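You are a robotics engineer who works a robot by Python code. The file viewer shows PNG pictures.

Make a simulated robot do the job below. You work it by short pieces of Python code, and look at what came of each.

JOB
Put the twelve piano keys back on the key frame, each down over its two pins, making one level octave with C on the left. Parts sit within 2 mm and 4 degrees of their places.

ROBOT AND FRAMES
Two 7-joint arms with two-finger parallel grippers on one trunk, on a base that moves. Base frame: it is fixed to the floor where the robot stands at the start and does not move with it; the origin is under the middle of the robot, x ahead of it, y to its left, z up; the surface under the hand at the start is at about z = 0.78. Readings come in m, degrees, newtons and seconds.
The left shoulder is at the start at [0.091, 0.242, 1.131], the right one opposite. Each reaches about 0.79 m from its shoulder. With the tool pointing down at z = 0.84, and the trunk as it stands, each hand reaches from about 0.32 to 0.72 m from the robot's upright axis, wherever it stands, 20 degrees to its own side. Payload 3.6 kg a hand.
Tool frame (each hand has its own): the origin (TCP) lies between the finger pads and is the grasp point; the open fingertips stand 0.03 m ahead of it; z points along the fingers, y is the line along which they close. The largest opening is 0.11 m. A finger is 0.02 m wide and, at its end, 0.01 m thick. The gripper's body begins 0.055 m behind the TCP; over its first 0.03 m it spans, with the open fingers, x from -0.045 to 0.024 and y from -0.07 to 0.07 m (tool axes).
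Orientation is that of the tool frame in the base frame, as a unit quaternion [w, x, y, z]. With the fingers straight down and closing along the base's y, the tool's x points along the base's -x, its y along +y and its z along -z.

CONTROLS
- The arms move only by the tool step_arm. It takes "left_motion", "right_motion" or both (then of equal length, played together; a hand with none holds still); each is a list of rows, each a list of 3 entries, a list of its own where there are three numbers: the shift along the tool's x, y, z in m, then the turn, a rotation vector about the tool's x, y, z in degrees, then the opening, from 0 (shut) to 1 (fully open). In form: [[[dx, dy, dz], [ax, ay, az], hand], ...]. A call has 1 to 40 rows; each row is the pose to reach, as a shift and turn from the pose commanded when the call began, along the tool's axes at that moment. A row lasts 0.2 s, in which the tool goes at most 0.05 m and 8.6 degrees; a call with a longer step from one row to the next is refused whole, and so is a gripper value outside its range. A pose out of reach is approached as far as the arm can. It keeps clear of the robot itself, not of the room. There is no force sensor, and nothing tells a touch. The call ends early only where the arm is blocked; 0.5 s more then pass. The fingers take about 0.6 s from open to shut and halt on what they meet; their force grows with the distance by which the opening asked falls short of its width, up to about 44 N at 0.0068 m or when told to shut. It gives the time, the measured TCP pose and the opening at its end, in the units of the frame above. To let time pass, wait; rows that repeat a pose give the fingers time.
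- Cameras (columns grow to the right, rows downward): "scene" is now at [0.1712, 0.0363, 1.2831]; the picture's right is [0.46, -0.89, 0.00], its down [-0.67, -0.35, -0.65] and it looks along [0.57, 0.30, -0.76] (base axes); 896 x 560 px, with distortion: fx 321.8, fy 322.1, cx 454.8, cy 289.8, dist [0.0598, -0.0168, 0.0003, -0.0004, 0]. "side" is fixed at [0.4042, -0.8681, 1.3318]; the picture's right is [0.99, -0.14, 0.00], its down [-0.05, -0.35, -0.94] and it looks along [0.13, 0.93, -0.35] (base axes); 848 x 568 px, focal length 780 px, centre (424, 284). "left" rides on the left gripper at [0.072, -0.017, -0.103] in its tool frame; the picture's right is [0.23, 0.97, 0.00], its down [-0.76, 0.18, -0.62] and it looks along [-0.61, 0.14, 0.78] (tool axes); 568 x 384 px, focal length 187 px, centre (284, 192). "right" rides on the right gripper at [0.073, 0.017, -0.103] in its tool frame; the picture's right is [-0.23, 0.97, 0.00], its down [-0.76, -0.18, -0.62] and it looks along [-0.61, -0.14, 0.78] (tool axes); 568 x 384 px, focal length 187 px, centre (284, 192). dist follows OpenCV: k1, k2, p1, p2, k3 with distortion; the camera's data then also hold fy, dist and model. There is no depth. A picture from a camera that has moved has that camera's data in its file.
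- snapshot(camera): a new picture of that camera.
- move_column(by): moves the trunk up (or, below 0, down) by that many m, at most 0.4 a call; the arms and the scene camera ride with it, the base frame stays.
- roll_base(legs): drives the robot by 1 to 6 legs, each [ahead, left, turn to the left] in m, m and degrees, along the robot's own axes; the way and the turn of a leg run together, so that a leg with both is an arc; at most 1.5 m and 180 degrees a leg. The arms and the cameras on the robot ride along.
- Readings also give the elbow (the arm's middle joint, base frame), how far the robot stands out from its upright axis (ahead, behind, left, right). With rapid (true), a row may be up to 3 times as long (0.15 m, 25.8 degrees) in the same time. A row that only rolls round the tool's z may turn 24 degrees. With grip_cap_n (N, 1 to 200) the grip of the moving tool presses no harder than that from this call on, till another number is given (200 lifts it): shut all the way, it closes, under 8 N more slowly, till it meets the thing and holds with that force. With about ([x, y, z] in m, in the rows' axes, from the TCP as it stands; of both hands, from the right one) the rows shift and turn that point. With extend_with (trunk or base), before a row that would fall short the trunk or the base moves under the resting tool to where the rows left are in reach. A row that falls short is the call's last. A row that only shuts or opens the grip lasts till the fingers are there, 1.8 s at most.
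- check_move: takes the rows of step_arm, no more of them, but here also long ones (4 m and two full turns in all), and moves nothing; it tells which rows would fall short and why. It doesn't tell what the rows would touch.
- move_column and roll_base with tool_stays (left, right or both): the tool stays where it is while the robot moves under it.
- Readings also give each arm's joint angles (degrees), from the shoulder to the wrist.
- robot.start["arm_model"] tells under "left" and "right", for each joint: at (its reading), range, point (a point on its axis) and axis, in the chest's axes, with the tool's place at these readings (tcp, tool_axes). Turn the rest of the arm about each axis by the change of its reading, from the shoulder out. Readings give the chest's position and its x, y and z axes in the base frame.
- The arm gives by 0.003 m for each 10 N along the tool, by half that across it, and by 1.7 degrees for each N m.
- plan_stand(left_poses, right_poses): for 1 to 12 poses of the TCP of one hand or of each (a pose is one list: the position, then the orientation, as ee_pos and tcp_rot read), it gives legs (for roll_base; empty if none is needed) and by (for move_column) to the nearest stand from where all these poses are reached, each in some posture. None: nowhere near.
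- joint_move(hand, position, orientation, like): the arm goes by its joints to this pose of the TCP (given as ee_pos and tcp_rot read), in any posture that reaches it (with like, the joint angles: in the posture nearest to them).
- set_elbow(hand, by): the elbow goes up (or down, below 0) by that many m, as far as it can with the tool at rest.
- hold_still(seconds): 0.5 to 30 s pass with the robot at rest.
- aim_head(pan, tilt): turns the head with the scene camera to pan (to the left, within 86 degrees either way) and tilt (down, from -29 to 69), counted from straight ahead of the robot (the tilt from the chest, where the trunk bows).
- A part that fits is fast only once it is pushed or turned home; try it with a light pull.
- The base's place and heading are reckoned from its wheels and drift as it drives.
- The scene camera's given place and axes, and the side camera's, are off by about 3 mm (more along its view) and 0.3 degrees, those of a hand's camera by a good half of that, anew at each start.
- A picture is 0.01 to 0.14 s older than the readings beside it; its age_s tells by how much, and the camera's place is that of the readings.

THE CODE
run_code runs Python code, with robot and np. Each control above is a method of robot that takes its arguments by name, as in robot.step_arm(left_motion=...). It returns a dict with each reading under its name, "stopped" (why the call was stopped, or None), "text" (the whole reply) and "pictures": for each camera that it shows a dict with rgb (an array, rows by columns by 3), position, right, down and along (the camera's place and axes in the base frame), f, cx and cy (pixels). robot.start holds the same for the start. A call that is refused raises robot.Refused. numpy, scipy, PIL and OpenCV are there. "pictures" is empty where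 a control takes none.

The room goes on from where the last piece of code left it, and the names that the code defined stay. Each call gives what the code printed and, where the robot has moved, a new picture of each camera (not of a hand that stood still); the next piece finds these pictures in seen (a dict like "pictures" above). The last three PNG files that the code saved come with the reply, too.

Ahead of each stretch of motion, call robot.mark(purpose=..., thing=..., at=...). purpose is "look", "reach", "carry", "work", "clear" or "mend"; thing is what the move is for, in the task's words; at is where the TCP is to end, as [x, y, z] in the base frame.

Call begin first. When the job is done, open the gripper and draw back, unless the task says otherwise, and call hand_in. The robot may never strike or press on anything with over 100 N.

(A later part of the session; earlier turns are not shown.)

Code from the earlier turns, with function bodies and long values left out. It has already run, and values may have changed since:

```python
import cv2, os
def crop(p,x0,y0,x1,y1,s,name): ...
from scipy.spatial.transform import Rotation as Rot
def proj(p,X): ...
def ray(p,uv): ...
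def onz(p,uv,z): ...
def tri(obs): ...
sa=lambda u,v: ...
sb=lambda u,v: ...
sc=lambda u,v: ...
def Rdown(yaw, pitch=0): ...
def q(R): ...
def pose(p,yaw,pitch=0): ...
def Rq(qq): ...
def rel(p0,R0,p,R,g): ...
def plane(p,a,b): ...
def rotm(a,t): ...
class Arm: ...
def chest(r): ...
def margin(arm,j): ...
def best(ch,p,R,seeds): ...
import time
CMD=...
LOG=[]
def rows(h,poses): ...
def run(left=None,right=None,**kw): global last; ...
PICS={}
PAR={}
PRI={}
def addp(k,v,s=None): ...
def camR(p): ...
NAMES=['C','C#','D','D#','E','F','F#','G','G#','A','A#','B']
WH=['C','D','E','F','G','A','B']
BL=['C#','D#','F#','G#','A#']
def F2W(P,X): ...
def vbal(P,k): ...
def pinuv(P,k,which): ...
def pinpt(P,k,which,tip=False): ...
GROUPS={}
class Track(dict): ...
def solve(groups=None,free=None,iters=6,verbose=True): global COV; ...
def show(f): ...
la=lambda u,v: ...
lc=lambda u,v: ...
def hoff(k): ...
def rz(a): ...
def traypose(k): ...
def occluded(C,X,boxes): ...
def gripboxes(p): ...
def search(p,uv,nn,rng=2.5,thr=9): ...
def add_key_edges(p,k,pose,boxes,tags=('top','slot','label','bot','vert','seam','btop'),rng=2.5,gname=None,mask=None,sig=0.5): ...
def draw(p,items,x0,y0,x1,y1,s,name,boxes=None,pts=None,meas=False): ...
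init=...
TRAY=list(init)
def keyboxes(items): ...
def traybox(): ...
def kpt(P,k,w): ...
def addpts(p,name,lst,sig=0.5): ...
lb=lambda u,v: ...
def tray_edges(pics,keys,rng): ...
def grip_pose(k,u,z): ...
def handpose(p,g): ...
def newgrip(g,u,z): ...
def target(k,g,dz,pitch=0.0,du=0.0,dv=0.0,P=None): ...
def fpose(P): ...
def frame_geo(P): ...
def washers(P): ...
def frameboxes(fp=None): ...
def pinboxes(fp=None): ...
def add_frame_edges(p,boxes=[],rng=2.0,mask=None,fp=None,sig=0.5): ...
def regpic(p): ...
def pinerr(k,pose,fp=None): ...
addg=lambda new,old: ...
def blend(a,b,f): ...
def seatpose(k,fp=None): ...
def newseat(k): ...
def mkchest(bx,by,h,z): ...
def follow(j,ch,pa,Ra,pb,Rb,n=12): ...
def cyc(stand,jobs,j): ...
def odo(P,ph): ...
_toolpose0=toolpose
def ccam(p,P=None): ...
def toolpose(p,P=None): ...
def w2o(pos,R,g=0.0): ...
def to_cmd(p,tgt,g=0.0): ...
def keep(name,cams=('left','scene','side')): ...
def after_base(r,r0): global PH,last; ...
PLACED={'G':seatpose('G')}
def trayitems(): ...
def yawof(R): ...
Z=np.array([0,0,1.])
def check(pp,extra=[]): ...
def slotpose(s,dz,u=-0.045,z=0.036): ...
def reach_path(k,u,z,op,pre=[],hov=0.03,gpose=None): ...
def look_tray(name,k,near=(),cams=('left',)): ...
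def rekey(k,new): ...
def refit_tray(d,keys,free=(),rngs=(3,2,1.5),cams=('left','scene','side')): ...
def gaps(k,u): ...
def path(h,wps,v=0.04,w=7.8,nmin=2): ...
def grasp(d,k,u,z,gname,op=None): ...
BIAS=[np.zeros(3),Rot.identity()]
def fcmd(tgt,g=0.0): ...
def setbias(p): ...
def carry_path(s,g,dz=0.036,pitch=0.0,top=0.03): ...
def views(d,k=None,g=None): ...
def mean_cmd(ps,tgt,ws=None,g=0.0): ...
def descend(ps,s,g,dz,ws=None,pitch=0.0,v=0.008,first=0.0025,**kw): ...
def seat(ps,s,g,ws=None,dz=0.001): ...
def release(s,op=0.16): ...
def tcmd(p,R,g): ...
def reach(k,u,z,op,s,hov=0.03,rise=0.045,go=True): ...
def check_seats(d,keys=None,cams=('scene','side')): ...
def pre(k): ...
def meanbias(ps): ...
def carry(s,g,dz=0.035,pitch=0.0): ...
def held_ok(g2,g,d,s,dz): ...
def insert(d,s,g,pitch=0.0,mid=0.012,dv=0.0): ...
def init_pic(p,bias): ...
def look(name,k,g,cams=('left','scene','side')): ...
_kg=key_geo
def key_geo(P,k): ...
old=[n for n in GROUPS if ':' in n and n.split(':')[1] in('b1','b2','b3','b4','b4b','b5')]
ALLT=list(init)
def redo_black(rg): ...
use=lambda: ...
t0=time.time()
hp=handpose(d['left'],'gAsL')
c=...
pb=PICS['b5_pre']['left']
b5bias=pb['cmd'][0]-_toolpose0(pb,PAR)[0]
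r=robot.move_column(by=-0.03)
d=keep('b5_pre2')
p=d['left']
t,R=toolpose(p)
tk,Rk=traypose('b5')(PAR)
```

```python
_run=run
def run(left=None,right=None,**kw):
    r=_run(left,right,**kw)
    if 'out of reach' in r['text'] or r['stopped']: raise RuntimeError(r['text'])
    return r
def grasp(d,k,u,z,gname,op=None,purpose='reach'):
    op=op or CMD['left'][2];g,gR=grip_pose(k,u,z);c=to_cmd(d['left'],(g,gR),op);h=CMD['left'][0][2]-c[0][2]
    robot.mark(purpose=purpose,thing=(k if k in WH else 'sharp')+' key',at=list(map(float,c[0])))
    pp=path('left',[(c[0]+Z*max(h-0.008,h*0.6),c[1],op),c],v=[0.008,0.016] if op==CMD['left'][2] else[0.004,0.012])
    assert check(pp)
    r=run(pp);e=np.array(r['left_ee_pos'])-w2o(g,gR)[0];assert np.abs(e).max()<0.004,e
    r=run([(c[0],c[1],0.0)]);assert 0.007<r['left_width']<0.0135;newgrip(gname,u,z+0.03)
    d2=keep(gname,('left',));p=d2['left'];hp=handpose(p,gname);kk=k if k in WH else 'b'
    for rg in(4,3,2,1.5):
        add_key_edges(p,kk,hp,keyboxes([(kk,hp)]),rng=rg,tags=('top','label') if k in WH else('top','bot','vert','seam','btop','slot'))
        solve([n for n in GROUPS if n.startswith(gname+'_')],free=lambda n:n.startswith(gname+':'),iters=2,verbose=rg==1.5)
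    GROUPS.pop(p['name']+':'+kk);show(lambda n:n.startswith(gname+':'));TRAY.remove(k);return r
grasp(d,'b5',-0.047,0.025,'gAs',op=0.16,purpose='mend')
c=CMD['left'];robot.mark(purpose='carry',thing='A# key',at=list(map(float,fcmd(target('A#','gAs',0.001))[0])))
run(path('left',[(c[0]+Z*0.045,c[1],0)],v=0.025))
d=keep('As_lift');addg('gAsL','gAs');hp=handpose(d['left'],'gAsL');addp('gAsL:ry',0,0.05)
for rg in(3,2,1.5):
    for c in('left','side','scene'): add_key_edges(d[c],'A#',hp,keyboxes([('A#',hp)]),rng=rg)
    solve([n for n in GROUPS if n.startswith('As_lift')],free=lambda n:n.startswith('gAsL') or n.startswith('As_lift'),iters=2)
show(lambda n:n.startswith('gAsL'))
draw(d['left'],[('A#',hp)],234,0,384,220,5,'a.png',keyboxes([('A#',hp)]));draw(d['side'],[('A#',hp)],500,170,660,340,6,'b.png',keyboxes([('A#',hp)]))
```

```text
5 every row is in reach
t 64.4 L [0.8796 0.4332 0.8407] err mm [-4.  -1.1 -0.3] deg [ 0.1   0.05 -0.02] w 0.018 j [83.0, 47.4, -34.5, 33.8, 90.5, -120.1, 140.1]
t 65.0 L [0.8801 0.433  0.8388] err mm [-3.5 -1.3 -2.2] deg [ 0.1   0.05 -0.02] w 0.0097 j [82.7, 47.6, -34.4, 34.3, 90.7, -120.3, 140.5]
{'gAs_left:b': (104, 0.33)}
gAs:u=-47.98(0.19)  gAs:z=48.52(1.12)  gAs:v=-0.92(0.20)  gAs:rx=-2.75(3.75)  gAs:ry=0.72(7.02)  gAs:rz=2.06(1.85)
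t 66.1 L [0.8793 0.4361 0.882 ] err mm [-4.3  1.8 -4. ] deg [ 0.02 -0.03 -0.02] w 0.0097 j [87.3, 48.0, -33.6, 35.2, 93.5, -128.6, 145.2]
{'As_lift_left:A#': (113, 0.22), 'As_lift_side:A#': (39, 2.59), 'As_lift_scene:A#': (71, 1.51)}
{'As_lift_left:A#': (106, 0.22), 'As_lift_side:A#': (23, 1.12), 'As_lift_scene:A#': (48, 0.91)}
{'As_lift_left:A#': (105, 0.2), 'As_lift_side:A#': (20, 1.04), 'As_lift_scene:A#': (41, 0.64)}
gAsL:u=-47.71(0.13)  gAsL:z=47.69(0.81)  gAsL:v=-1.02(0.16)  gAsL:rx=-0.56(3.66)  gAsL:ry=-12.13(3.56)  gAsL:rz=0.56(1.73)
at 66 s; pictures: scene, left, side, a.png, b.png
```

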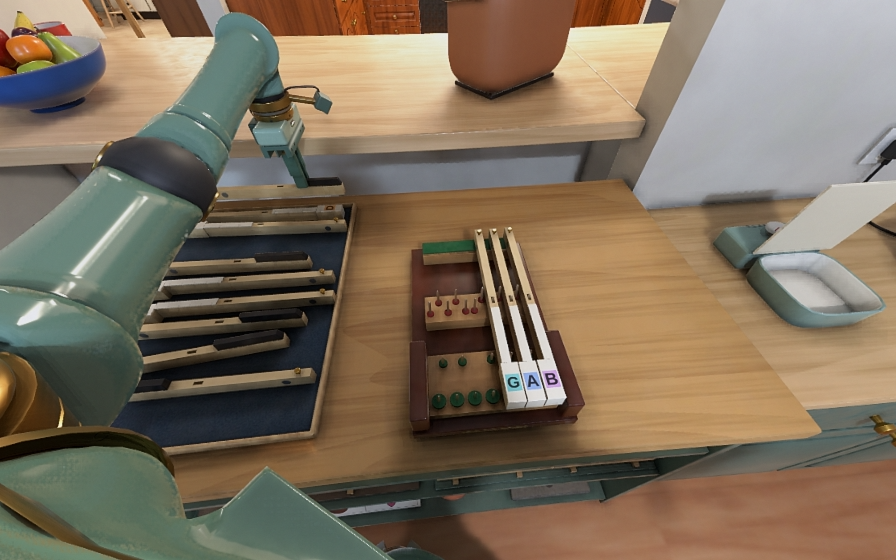

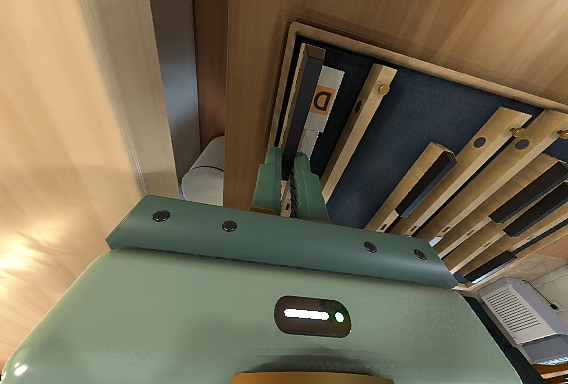

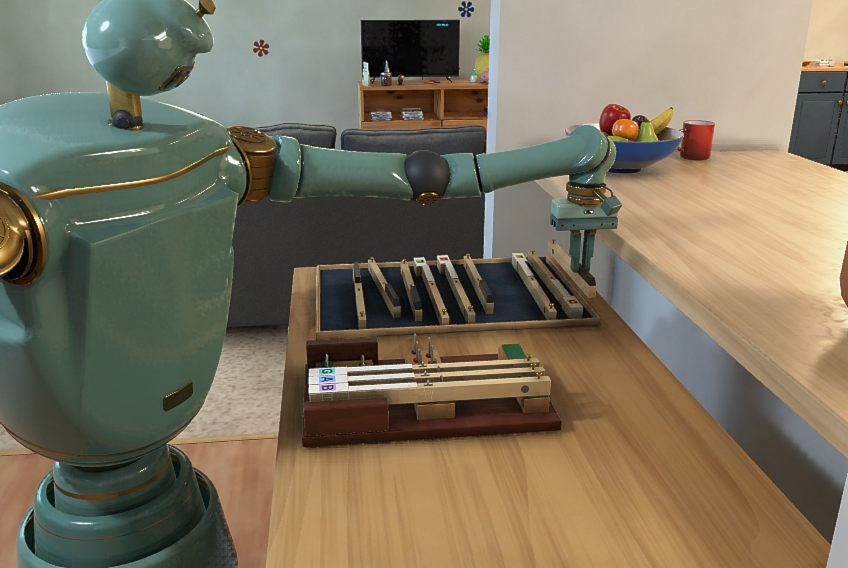

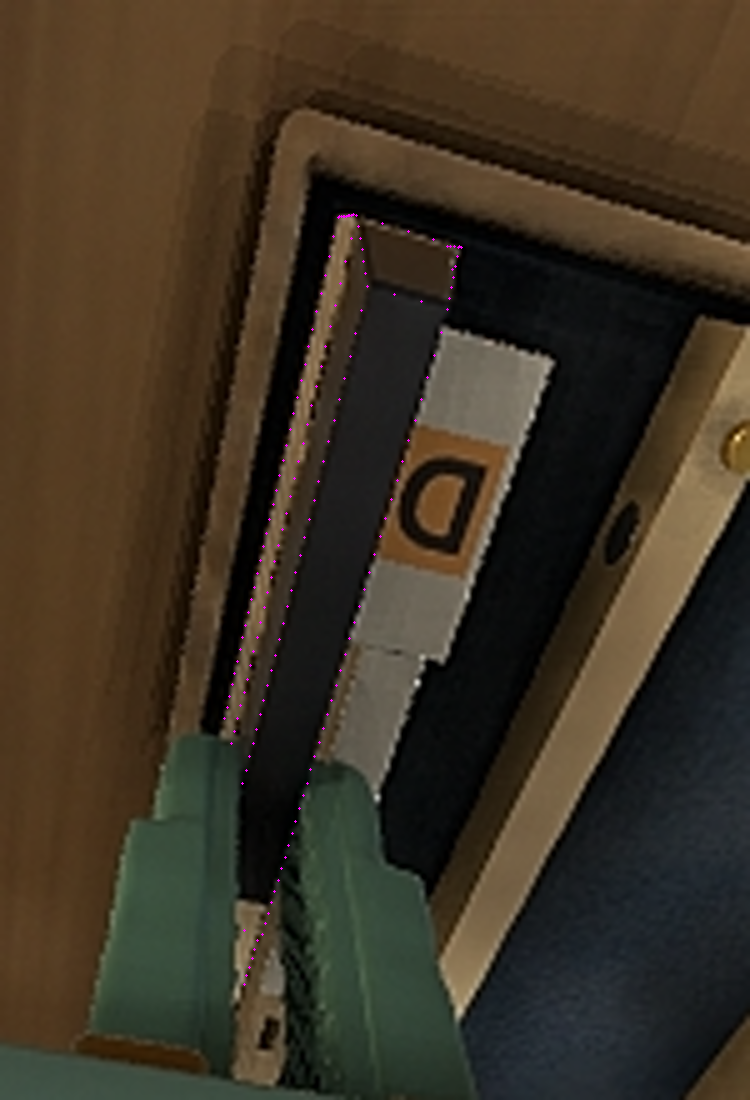

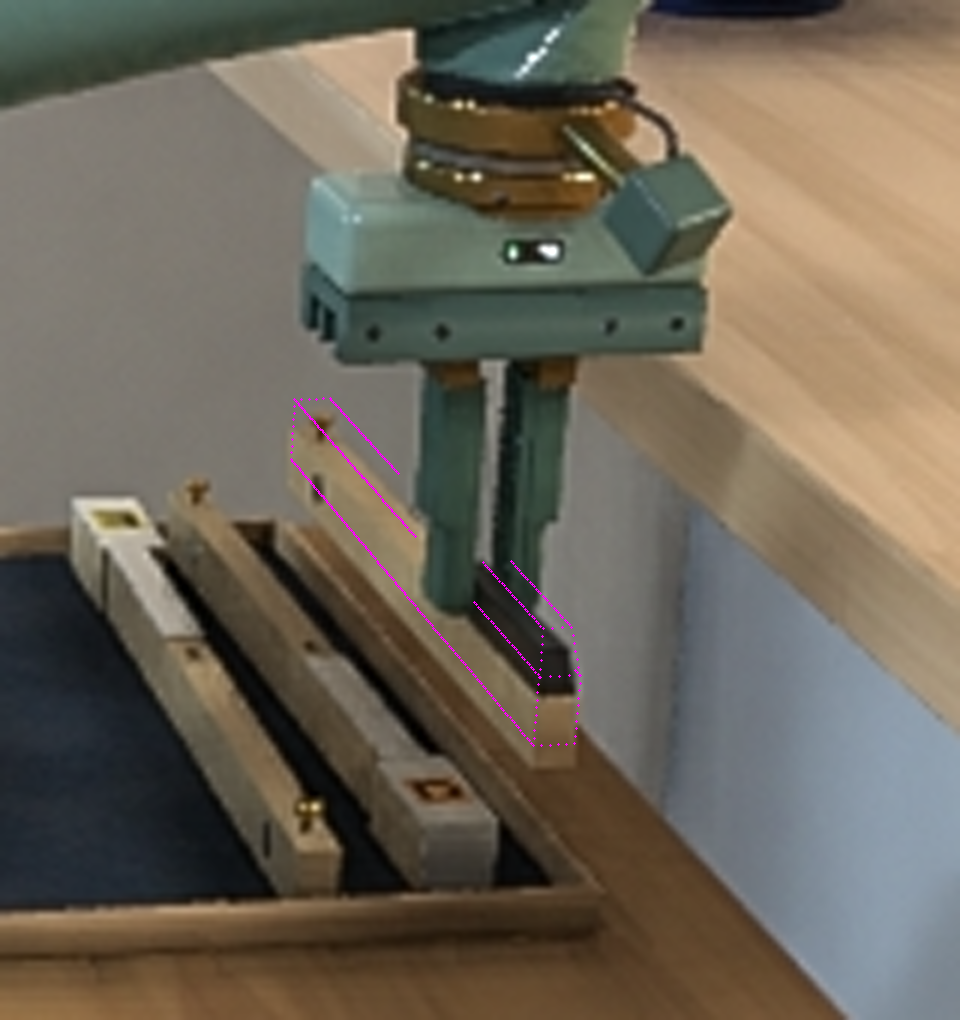

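```python
def newgrip(g,u,z,sz=0.001):
    addp(g+':u',u,0.002);addp(g+':z',z,sz);addp(g+':v',0,0.0003);addp(g+':rx',0,0.005);addp(g+':ry',0,0.005);addp(g+':rz',0,0.003)
newgrip('gAsL',-0.047,0.054)
for n in PAR:
    if n.startswith('As_lift'): PAR[n]=0.0
for n in[n for n in GROUPS if n.startswith('As_lift')]: GROUPS.pop(n)
refit_tray(d,['E','D','b4b','C','F'],cams=('left','scene'),rngs=(3,3,2,1.5))
for rg in(3,2,1.5):
    for c in('side','scene'): add_key_edges(d[c],'A#',hp,keyboxes([('A#',hp)]),rng=rg)
    solve([n for n in GROUPS if n.startswith('As_lift')],free=lambda n:n.startswith('gAsL') or n.startswith('As_lift'),iters=2,verbose=rg==1.5)
show(lambda n:n.startswith('gAsL'))
draw(d['left'],[('A#',hp)],264,30,344,200,8,'a.png',keyboxes([('A#',hp)]));draw(d['side'],[('A#',hp)],530,220,620,310,10,'b.png',keyboxes([('A#',hp)]));crop(d['left'],264,30,344,200,8,'c.png')
```

```text
{'As_lift_left:E': (83, 0.14), 'As_lift_left:D': (63, 0.69), 'As_lift_left:b4b': (96, 0.12), 'As_lift_left:C': (103, 0.16), 'As_lift_left:F': (125, 0.08), 'As_lift_scene:E': (113, 0.34), 'As_lift_scene:D': (99, 0.58), 'As_lift_scene:b4b': (121, 0.3), 'As_lift_scene:C': (142, 0.3), 'As_lift_scene:F': (146, 0.31)}
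{'As_lift_left:E': (83, 0.15), 'As_lift_left:D': (63, 0.64), 'As_lift_left:b4b': (96, 0.12), 'As_lift_left:C': (103, 0.15), 'As_lift_left:F': (125, 0.08), 'As_lift_scene:E': (113, 0.34), 'As_lift_scene:D': (99, 0.55), 'As_lift_scene:b4b': (121, 0.31), 'As_lift_scene:C': (142, 0.3), 'As_lift_scene:F': (146, 0.31), 'As_lift_side:A#': (44, 0.16), 'As_lift_scene:A#': (86, 0.5)}
gAsL:u=-47.43(0.68)  gAsL:z=55.18(0.37)  gAsL:v=0.08(0.26)  gAsL:rx=1.19(4.64)  gAsL:ry=1.20(2.34)  gAsL:rz=0.46(2.26)
at 66 s; pictures: a.png, b.png, c.png
```

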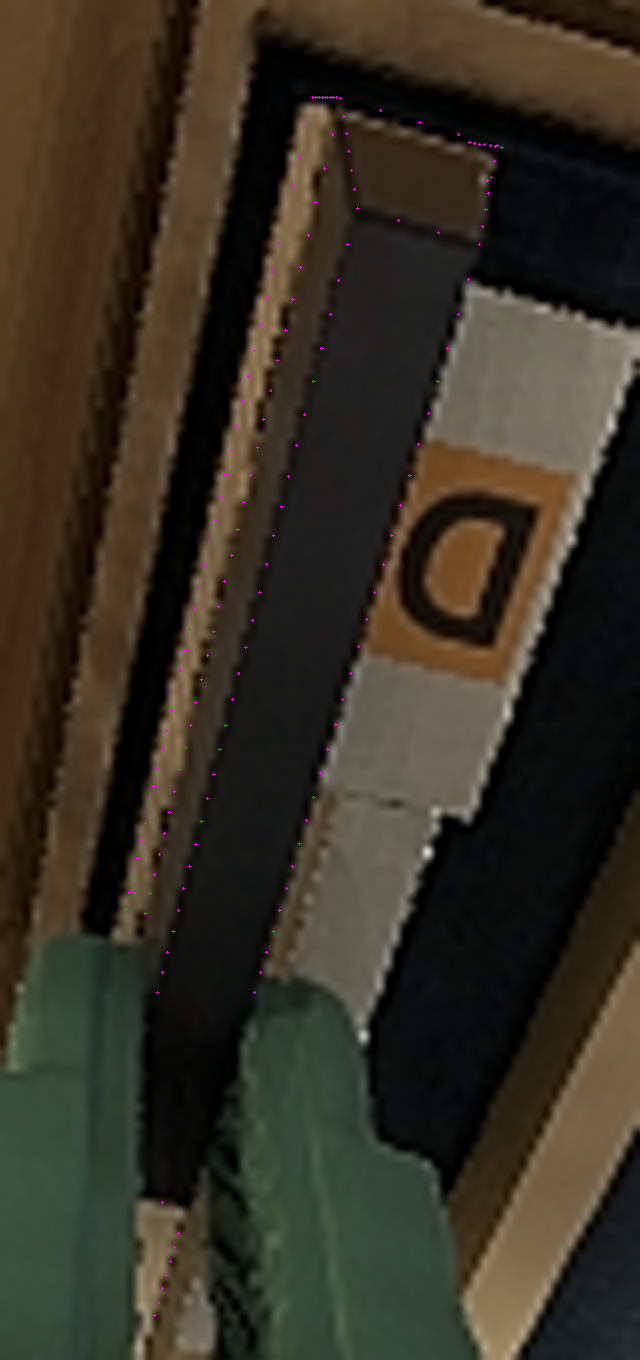

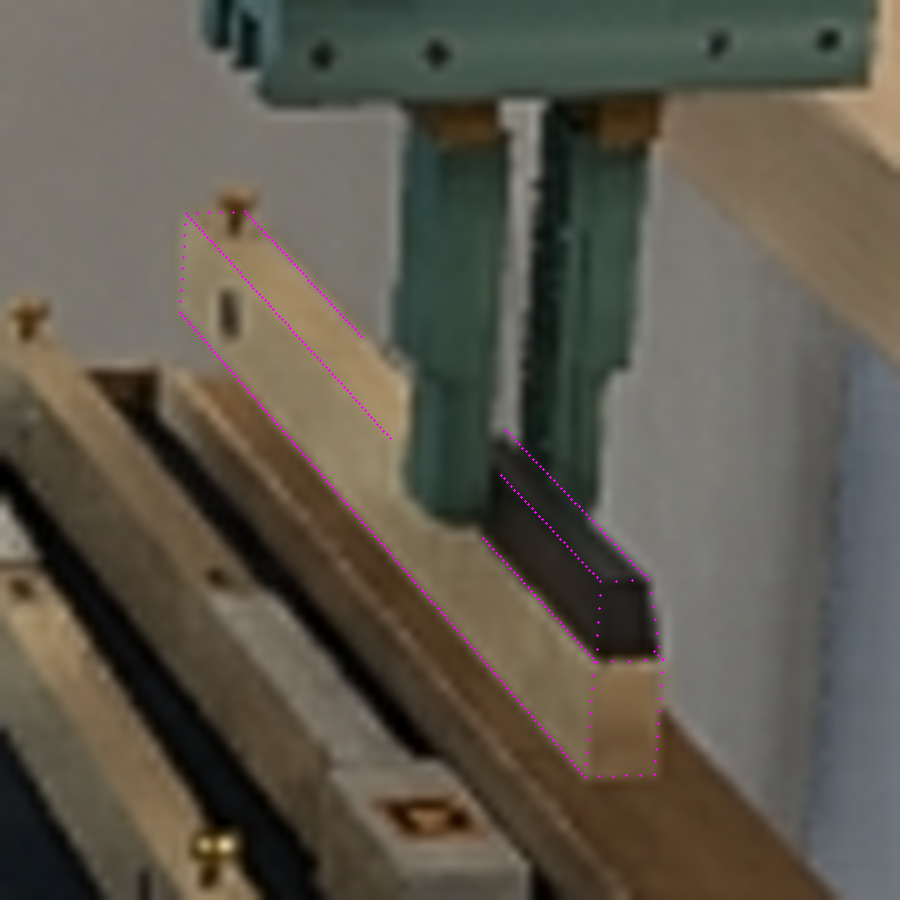

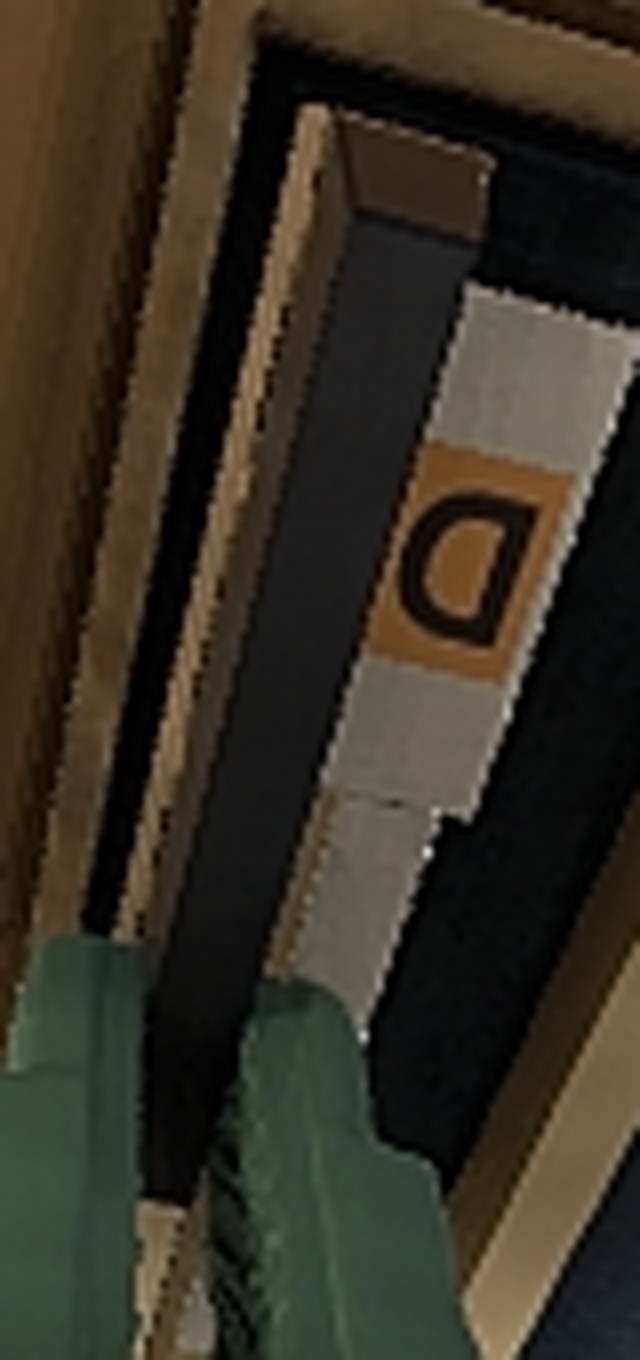

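```python
HC={}
def inhand(P,g):
    Rk=np.diag([-1.,1,-1])@cv2.Rodrigues(np.array([P[g+':rx'],P[g+':ry'],P[g+':rz']]))[0];hc=0.027 if g[2:3]=='s' else 0.0
    return np.array([0,P[g+':v'],hc])+Rk@np.array([-P[g+':u'],0,hc-P[g+':z']]),Rk
def handpose(p,g):
    def f(P):
        t,R=toolpose(p,P);o,Rk=inhand(P,g);return t+R@o,R@Rk
    return f
def target(k,g,dz,pitch=0.0,du=0.0,dv=0.0,P=None):
    P=P or PAR;u,v=pinuv(P,k,'b');o=F2W(P,np.array([u+du,v+dv,P['zB']+dz]))[0]
    Rw=rz(P['fyaw'])@cv2.Rodrigues(np.array([0,-np.radians(pitch),0.]))[0];oh,Rk=inhand(P,g);R=Rw@Rk.T
    return o-R@oh,Rot.from_matrix(R)
def newgrip(g,u,z):
    s=g[2:3]=='s'
    addp(g+':u',u,0.002);addp(g+':z',z,0.0008 if s else 0.002);addp(g+':v',0,0.0003);addp(g+':rx',0,0.05 if s else 0.005);addp(g+':ry',0,0.005 if s else 0.01);addp(g+':rz',0,0.003)
hp=handpose(d['left'],'gAsL')
for cams in(('side','scene'),('left',),('left','side','scene')):
    newgrip('gAsL',-0.047,0.055)
    for c in('left','side','scene'): GROUPS.pop(f'As_lift_{c}:A#',None)
    for rg in(3,2,1.5):
        for c in cams: add_key_edges(d[c],'A#',hp,keyboxes([('A#',hp)]),rng=rg)
        solve([n for n in GROUPS if n.startswith('As_lift')],free=lambda n:n.startswith('gAsL') or n.startswith('As_lift'),iters=2,verbose=False)
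    print(cams,[np.round(np.median(np.abs(GROUPS[f'As_lift_{c}:A#'](PAR))),2) for c in cams]);show(lambda n:n.startswith('gAsL'))
draw(d['left'],[('A#',hp)],264,30,344,200,8,'a.png',keyboxes([('A#',hp)]));draw(d['side'],[('A#',hp)],530,220,620,310,10,'b.png',keyboxes([('A#',hp)]))
```

```text
('side', 'scene') [np.float64(0.17), np.float64(0.64)]
gAsL:u=-47.42(0.69)  gAsL:z=55.35(0.35)  gAsL:v=0.02(0.26)  gAsL:rx=12.10(18.83)  gAsL:ry=0.84(2.39)  gAsL:rz=0.32(2.27)
('left',) [np.float64(0.51)]
gAsL:u=-47.96(0.11)  gAsL:z=54.09(0.62)  gAsL:v=-0.30(0.12)  gAsL:rx=-10.17(5.97)  gAsL:ry=3.48(4.50)  gAsL:rz=1.66(1.90)
('left', 'side', 'scene') [np.float64(0.59), np.float64(0.19), np.float64(0.47)]
gAsL:u=-47.96(0.11)  gAsL:z=55.19(0.29)  gAsL:v=-0.18(0.09)  gAsL:rx=-9.94(5.67)  gAsL:ry=2.40(2.07)  gAsL:rz=1.14(1.58)
at 66 s; pictures: a.png, b.png
```

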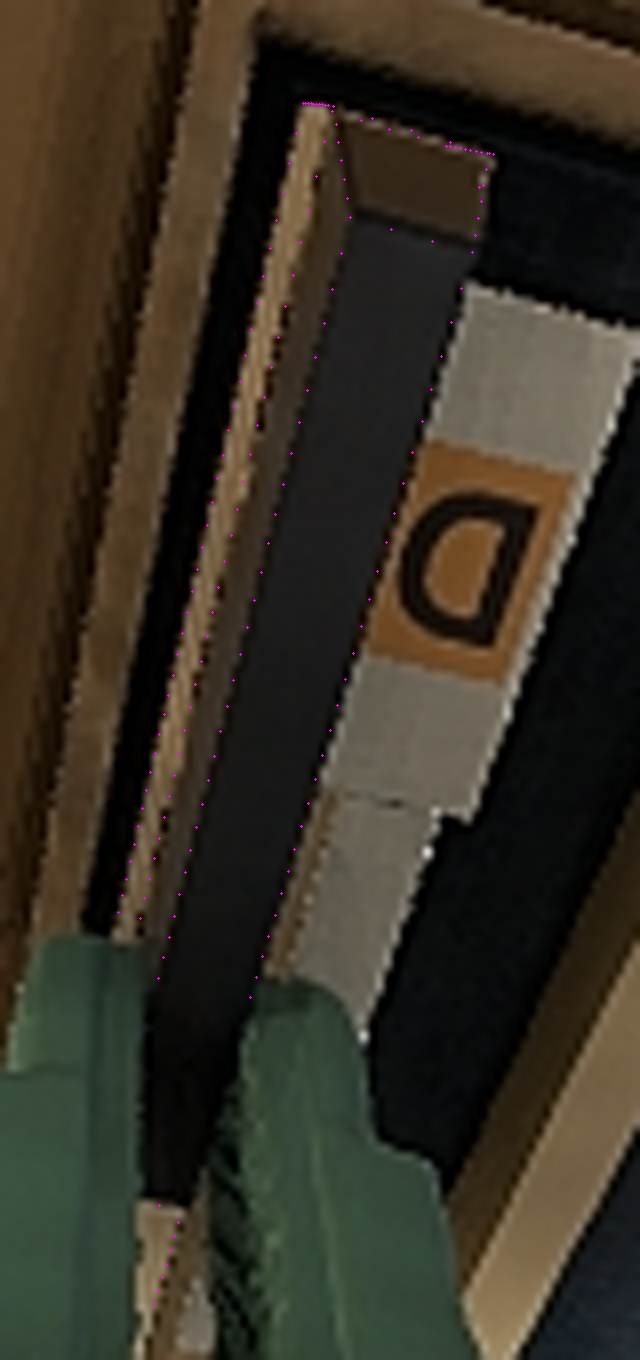

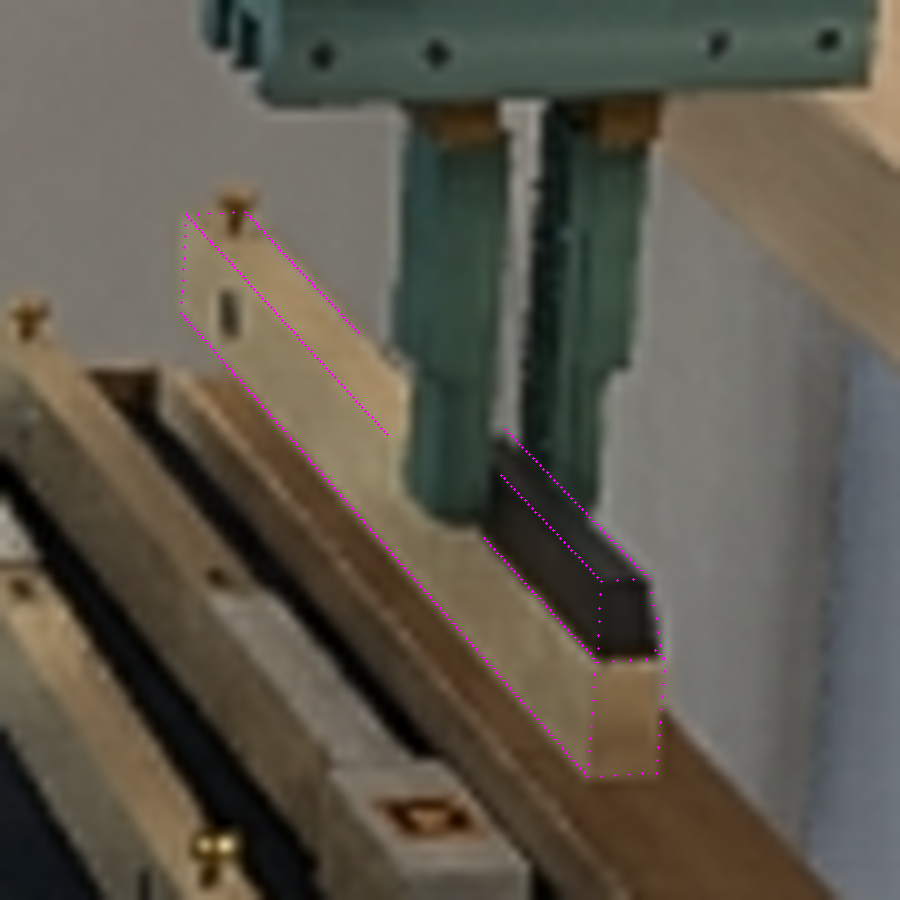

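```python
for s_ in('u','z','v','rx','ry','rz'): addp('gAs:'+s_,PAR['gAsL:'+s_],PRI['gAsL:'+s_][1])
PRI['gAs:v']=(0,0.0003);PRI['gAs:rx']=(0,0.02)
def carry_path(s,g,dz=0.036,pitch=0.0,top=0.028,lift=0.045):
    p0,R0,_=CMD['left'];c=fcmd(target(s,g,dz,pitch));m=Rot.from_rotvec(0.5*(R0.inv()*c[1]).as_rotvec())
    mid=(p0+c[0])/2;mid[2]=c[0][2]+top+0.008
    wp=[(mid,R0*m,0),(c[0]+Z*top,c[1],0),c];v=[0.044,0.044,0.016]
    if lift: wp=[(p0+Z*lift,R0,0)]+wp;v=[0.03]+v
    return path('left',wp,v=v),c
def carry(s,g,dz=0.036,pitch=0.0,lift=0.045):
    pp,c=carry_path(s,g,dz,pitch,lift=lift)
    assert check(pp,[(c[0]-Z*dz,c[1],0)])
    robot.mark(purpose='carry',thing=s+' key',at=list(map(float,c[0]-Z*dz)))
    run(pp);d=look(s+'_over',s,g);views(d,s,g);return d
d=carry('A#','gAs',0.037,2.0,lift=0)
```

```text
17 every row is in reach
t 70.4 L [0.5084 0.0605 0.9121] err mm [-4.2 -1.4 -1.1] deg [0.2  0.34 0.44] w 0.0097 j [103.3, 25.7, -83.0, 106.1, 130.6, -121.6, 155.4]
A#_over {'left:frame': 0.3, 'left:A#': 0.59, 'left:G': 0.64, 'left:A': 0.6, 'left:B': 0.3, 'scene:A#': 0.21, 'side:A#': 0.36}
gAs:u=-47.96(0.10)  gAs:z=54.69(0.19)  gAs:v=-0.03(0.10)  gAs:rx=-7.31(4.94)  gAs:ry=2.96(1.54)  gAs:rz=0.88(1.84)
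A# balance [-2.04  1.62 36.57] front [-1.98  1.05 33.17] tail [-2.12  2.46 41.5 ] rot [ 0.69 -1.95  0.34]
at 70 s; pictures: scene, left, side, a.png, b.png, c.png
```

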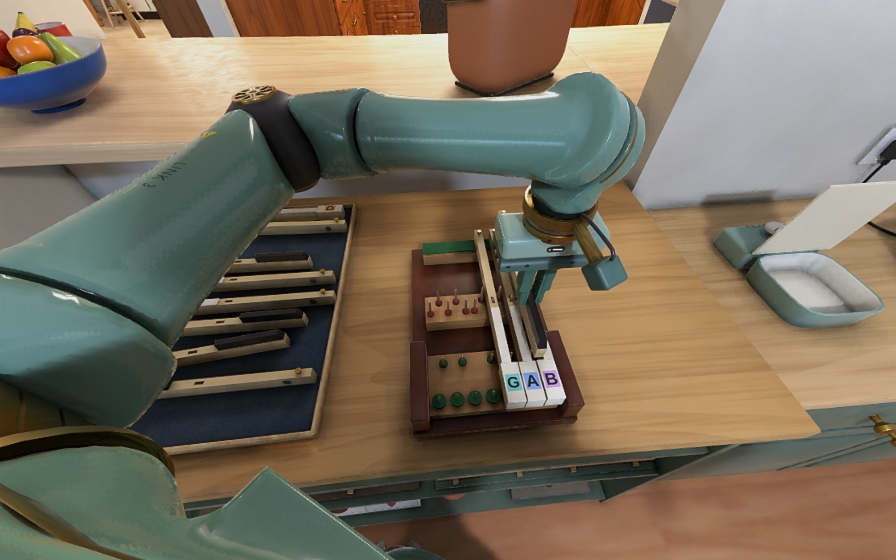

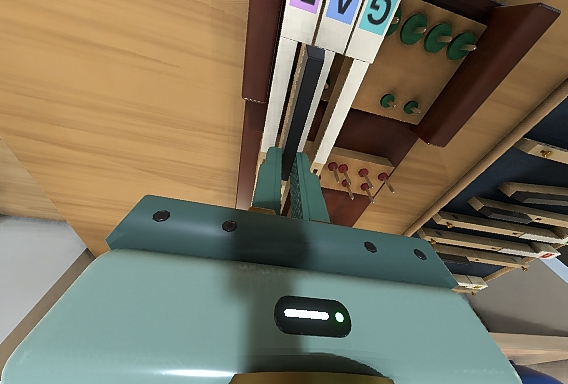

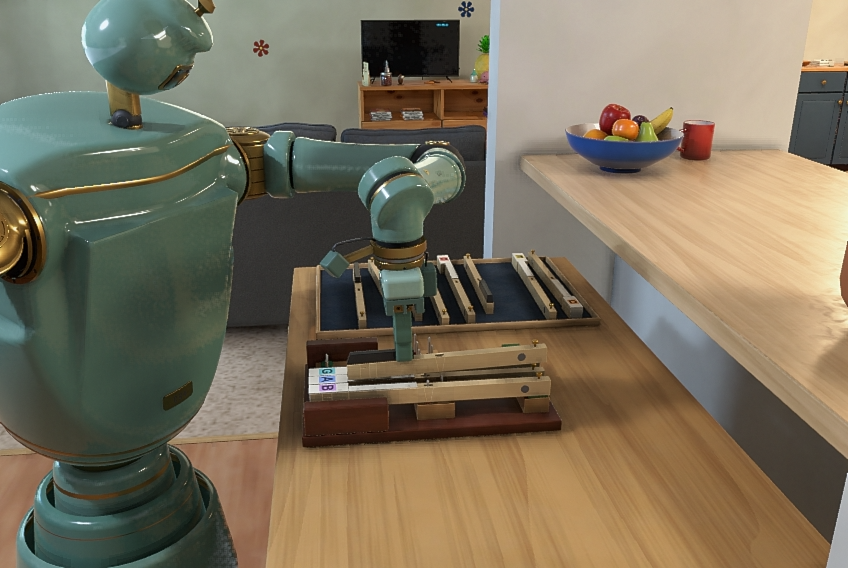

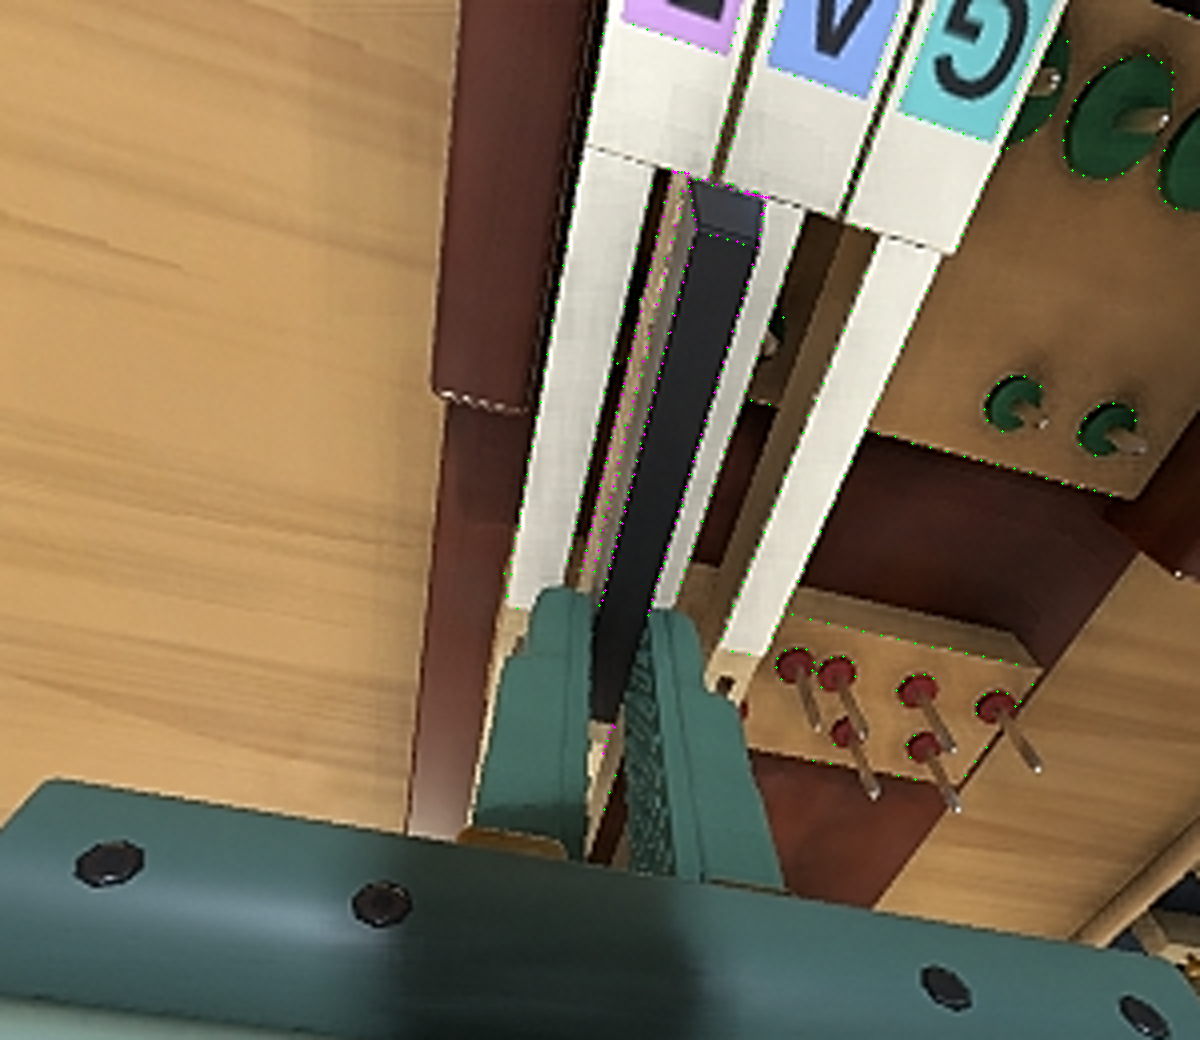

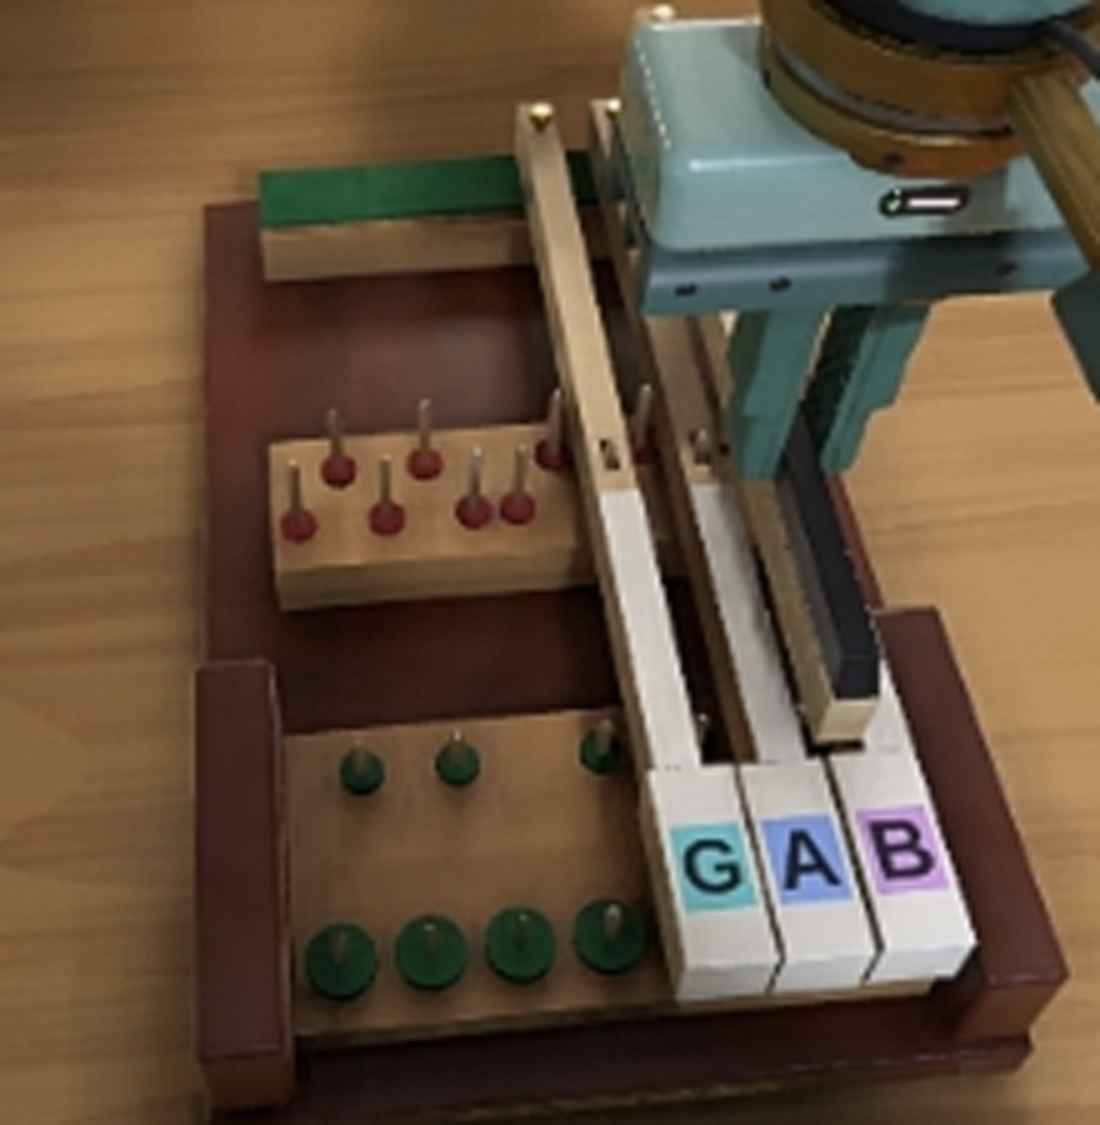

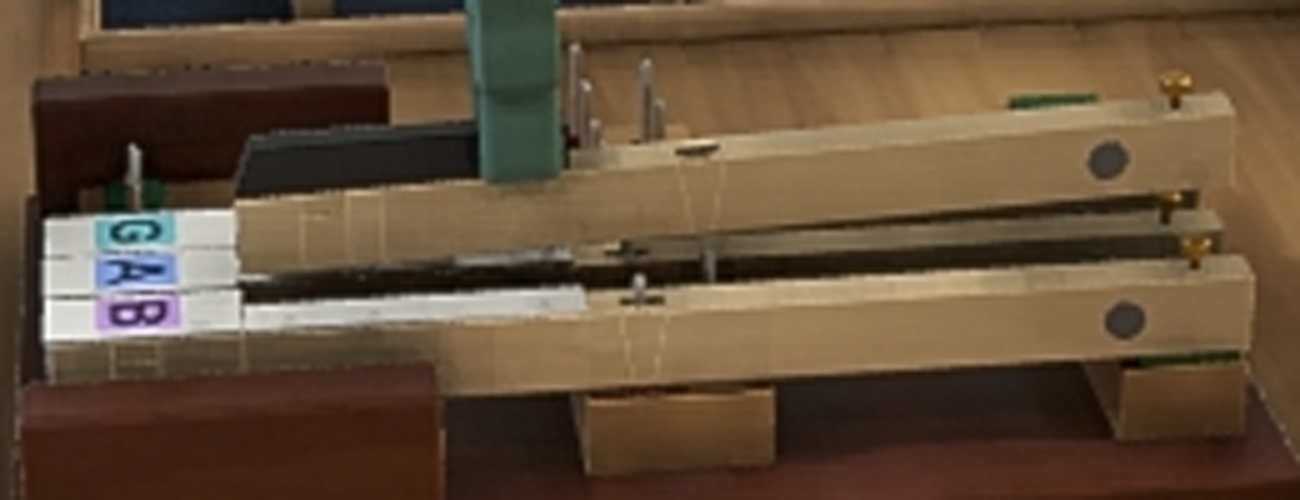

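```python
def newseat(k):
    for s,(m,sg) in dict(u=(0,0.0004),v=(0,0.0004),z=(0.0007,0.0002),rx=(0,0.015),ry=(0,0.0015),rz=(0,0.004)).items(): addp('s'+k+':'+s,m,sg)
for k in PLACED:
    o={n:PAR[n] for n in PAR if n.startswith('s'+k+':')};newseat(k);PAR.update(o)
def look(name,k,g,cams=('left','scene','side')):
    d=keep(name,cams);hp=handpose(d['left'],g);init_pic(d['left'],BIAS[0]);g0={n:PAR[n] for n in PAR if n.startswith(g+':')}
    seats=['s'+kk for kk in PLACED]
    for attempt in range(3):
        for it,rg in enumerate((3,3,2,1.5,1.5)):
            kb=keyboxes([(k,hp)]+list(PLACED.items()))
            for c in cams:
                add_frame_edges(d[c],kb,rg)
                add_key_edges(d[c],k,hp,kb+frameboxes(),rng=min(rg,2.5),tags=('top','label','bot','vert','slot','seam','btop') if c!='left' or k in BL else('top','label','slot'))
                for kk,sp in PLACED.items(): add_key_edges(d[c],kk,sp,kb+frameboxes(),rng=min(rg,2),tags=('top','label','btop'),sig=0.7)
            gs=[n for n in GROUPS if n.startswith(name+'_')]
            solve(gs,free=lambda n:n.startswith(name+'_') and(it>0 or '.t' in n) or(n.startswith(g+':') and it>0) or(it>1 and n.split(':')[0] in seats),iters=2,verbose=False)
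        m=np.median(np.abs(np.concatenate([GROUPS[n](PAR) for n in gs if '_left' in n and not n.endswith(':'+k)])))
        if m<0.45 or attempt==2: break
        print('poor fit',m);PAR.update(g0);init_pic(d['left'],BIAS[0]+np.array([0,0.001,0])*(1-2*attempt))
    print(name,{n.split('_')[-1]:round(float(np.median(np.abs(GROUPS[n](PAR)))),2) for n in gs if '_left' in n or n.endswith(':'+k)})
    show(lambda n:n.startswith(g+':'))
    pinerr(k,hp)
    for kk in PLACED:
        if abs(NAMES.index(kk)-NAMES.index(k))<=(1 if k in BL else 2): print('   ',end='');pinerr(kk,PLACED[kk])
    return d
setbias(d['left'])
pv=d['left']
run(path('left',[to_cmd(d['left'],target('A#','gAs',0.0325,2.0))],v=0.004));d=look('A#_tip','A#','gAs')
```

```text
bias [3.9018 1.4979 0.9211] [-0.2554 -0.167  -0.5594]
t 71.1 L [0.5116 0.0614 0.907 ] err mm [-3.   0.3 -2.1] deg [-0.14  0.06  0.2 ] w 0.0097 j [102.0, 26.3, -82.3, 106.8, 128.5, -120.9, 154.3]
A#_tip {'left:frame': 0.19, 'left:A#': 0.49, 'left:G': 0.17, 'left:A': 0.21, 'left:B': 0.2, 'scene:A#': 0.3, 'side:A#': 0.36}
gAs:u=-48.02(0.10)  gAs:z=54.74(0.21)  gAs:v=0.07(0.09)  gAs:rx=-6.22(4.90)  gAs:ry=2.60(1.54)  gAs:rz=1.13(1.75)
A# balance [ 0.29  0.79 31.96] front [ 0.36  1.25 28.29] tail [ 0.19  0.12 37.27] rot [-0.36 -2.1  -0.27]
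   A balance [-0.26  0.14  0.8 ] front [-0.26  0.1   0.73] tail [-0.26  0.19  0.86] rot [-0.98 -0.02  0.02]
   B balance [ 0.15 -0.16  0.56] front [ 0.16 -0.1   0.62] tail [ 0.15 -0.24  0.52] rot [ 0.26  0.02 -0.03]
at 71 s; pictures: scene, left, side
```

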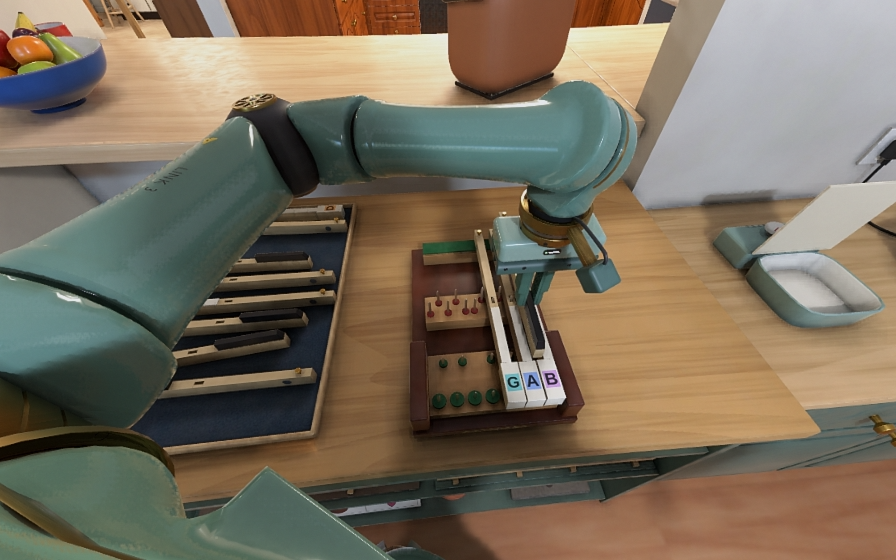

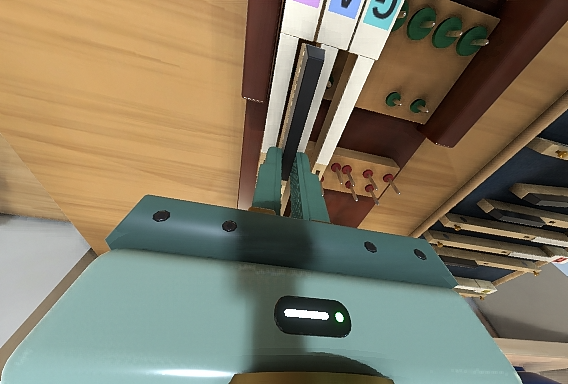

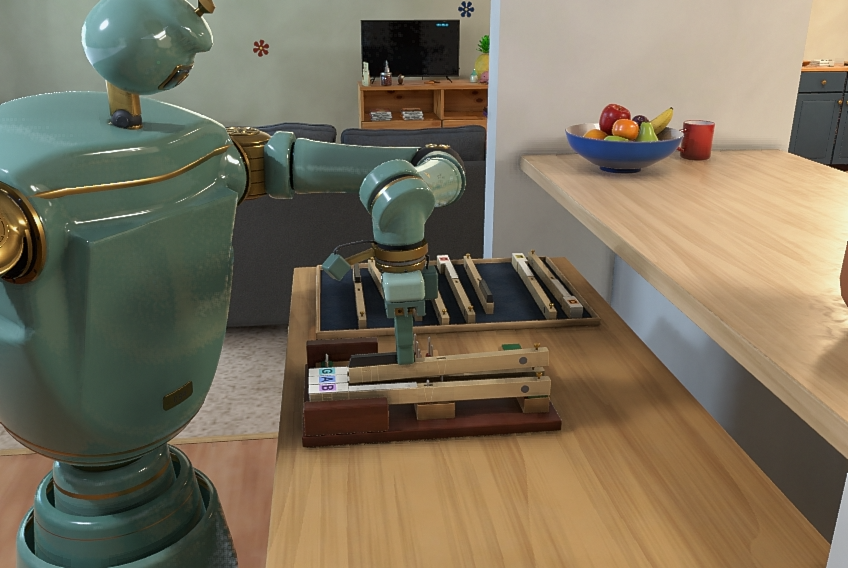

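```python
PS=[pv,d['left']]
descend(PS,'A#','gAs',0.016,[0.25,0.75],2.0,first=0.001,v=0.006);addg('gAs2','gAs');d=look('A#_mid','A#','gAs2');PS.append(d['left']);print(held_ok('gAs2','gAs',d,'A#',0.016));views(d,'A#','gAs2')
```

```text
t 72.4 L [0.5106 0.0588 0.8927] err mm [-3.8 -1.3 -0.4] deg [0.29 0.09 0.24] w 0.0097 j [100.4, 25.8, -83.1, 106.2, 126.4, -120.1, 153.8]
A#_mid {'left:frame': 0.21, 'left:A#': 0.59, 'left:G': 0.16, 'left:A': 0.21, 'left:B': 0.23, 'scene:A#': 0.41, 'side:A#': 0.41}
gAs2:u=-47.95(0.10)  gAs2:z=54.77(0.21)  gAs2:v=-0.17(0.10)  gAs2:rx=-21.55(5.24)  gAs2:ry=1.21(1.63)  gAs2:rz=1.47(1.81)
A# balance [-0.18 -0.97 17.25] front [-0.11 -0.77 13.42] tail [-0.29 -1.26 22.79] rot [-0.61 -2.19 -0.13]
   A balance [-0.3  -0.03  0.72] front [-0.3   0.02  0.7 ] tail [-0.3  -0.08  0.73] rot [-0.93 -0.   -0.02]
   B balance [ 0.11 -0.5   0.63] front [ 0.11 -0.52  0.57] tail [ 0.11 -0.47  0.68] rot [-0.34 -0.01  0.01]
True
at 72 s; pictures: scene, left, side, a.png, b.png, c.png
```

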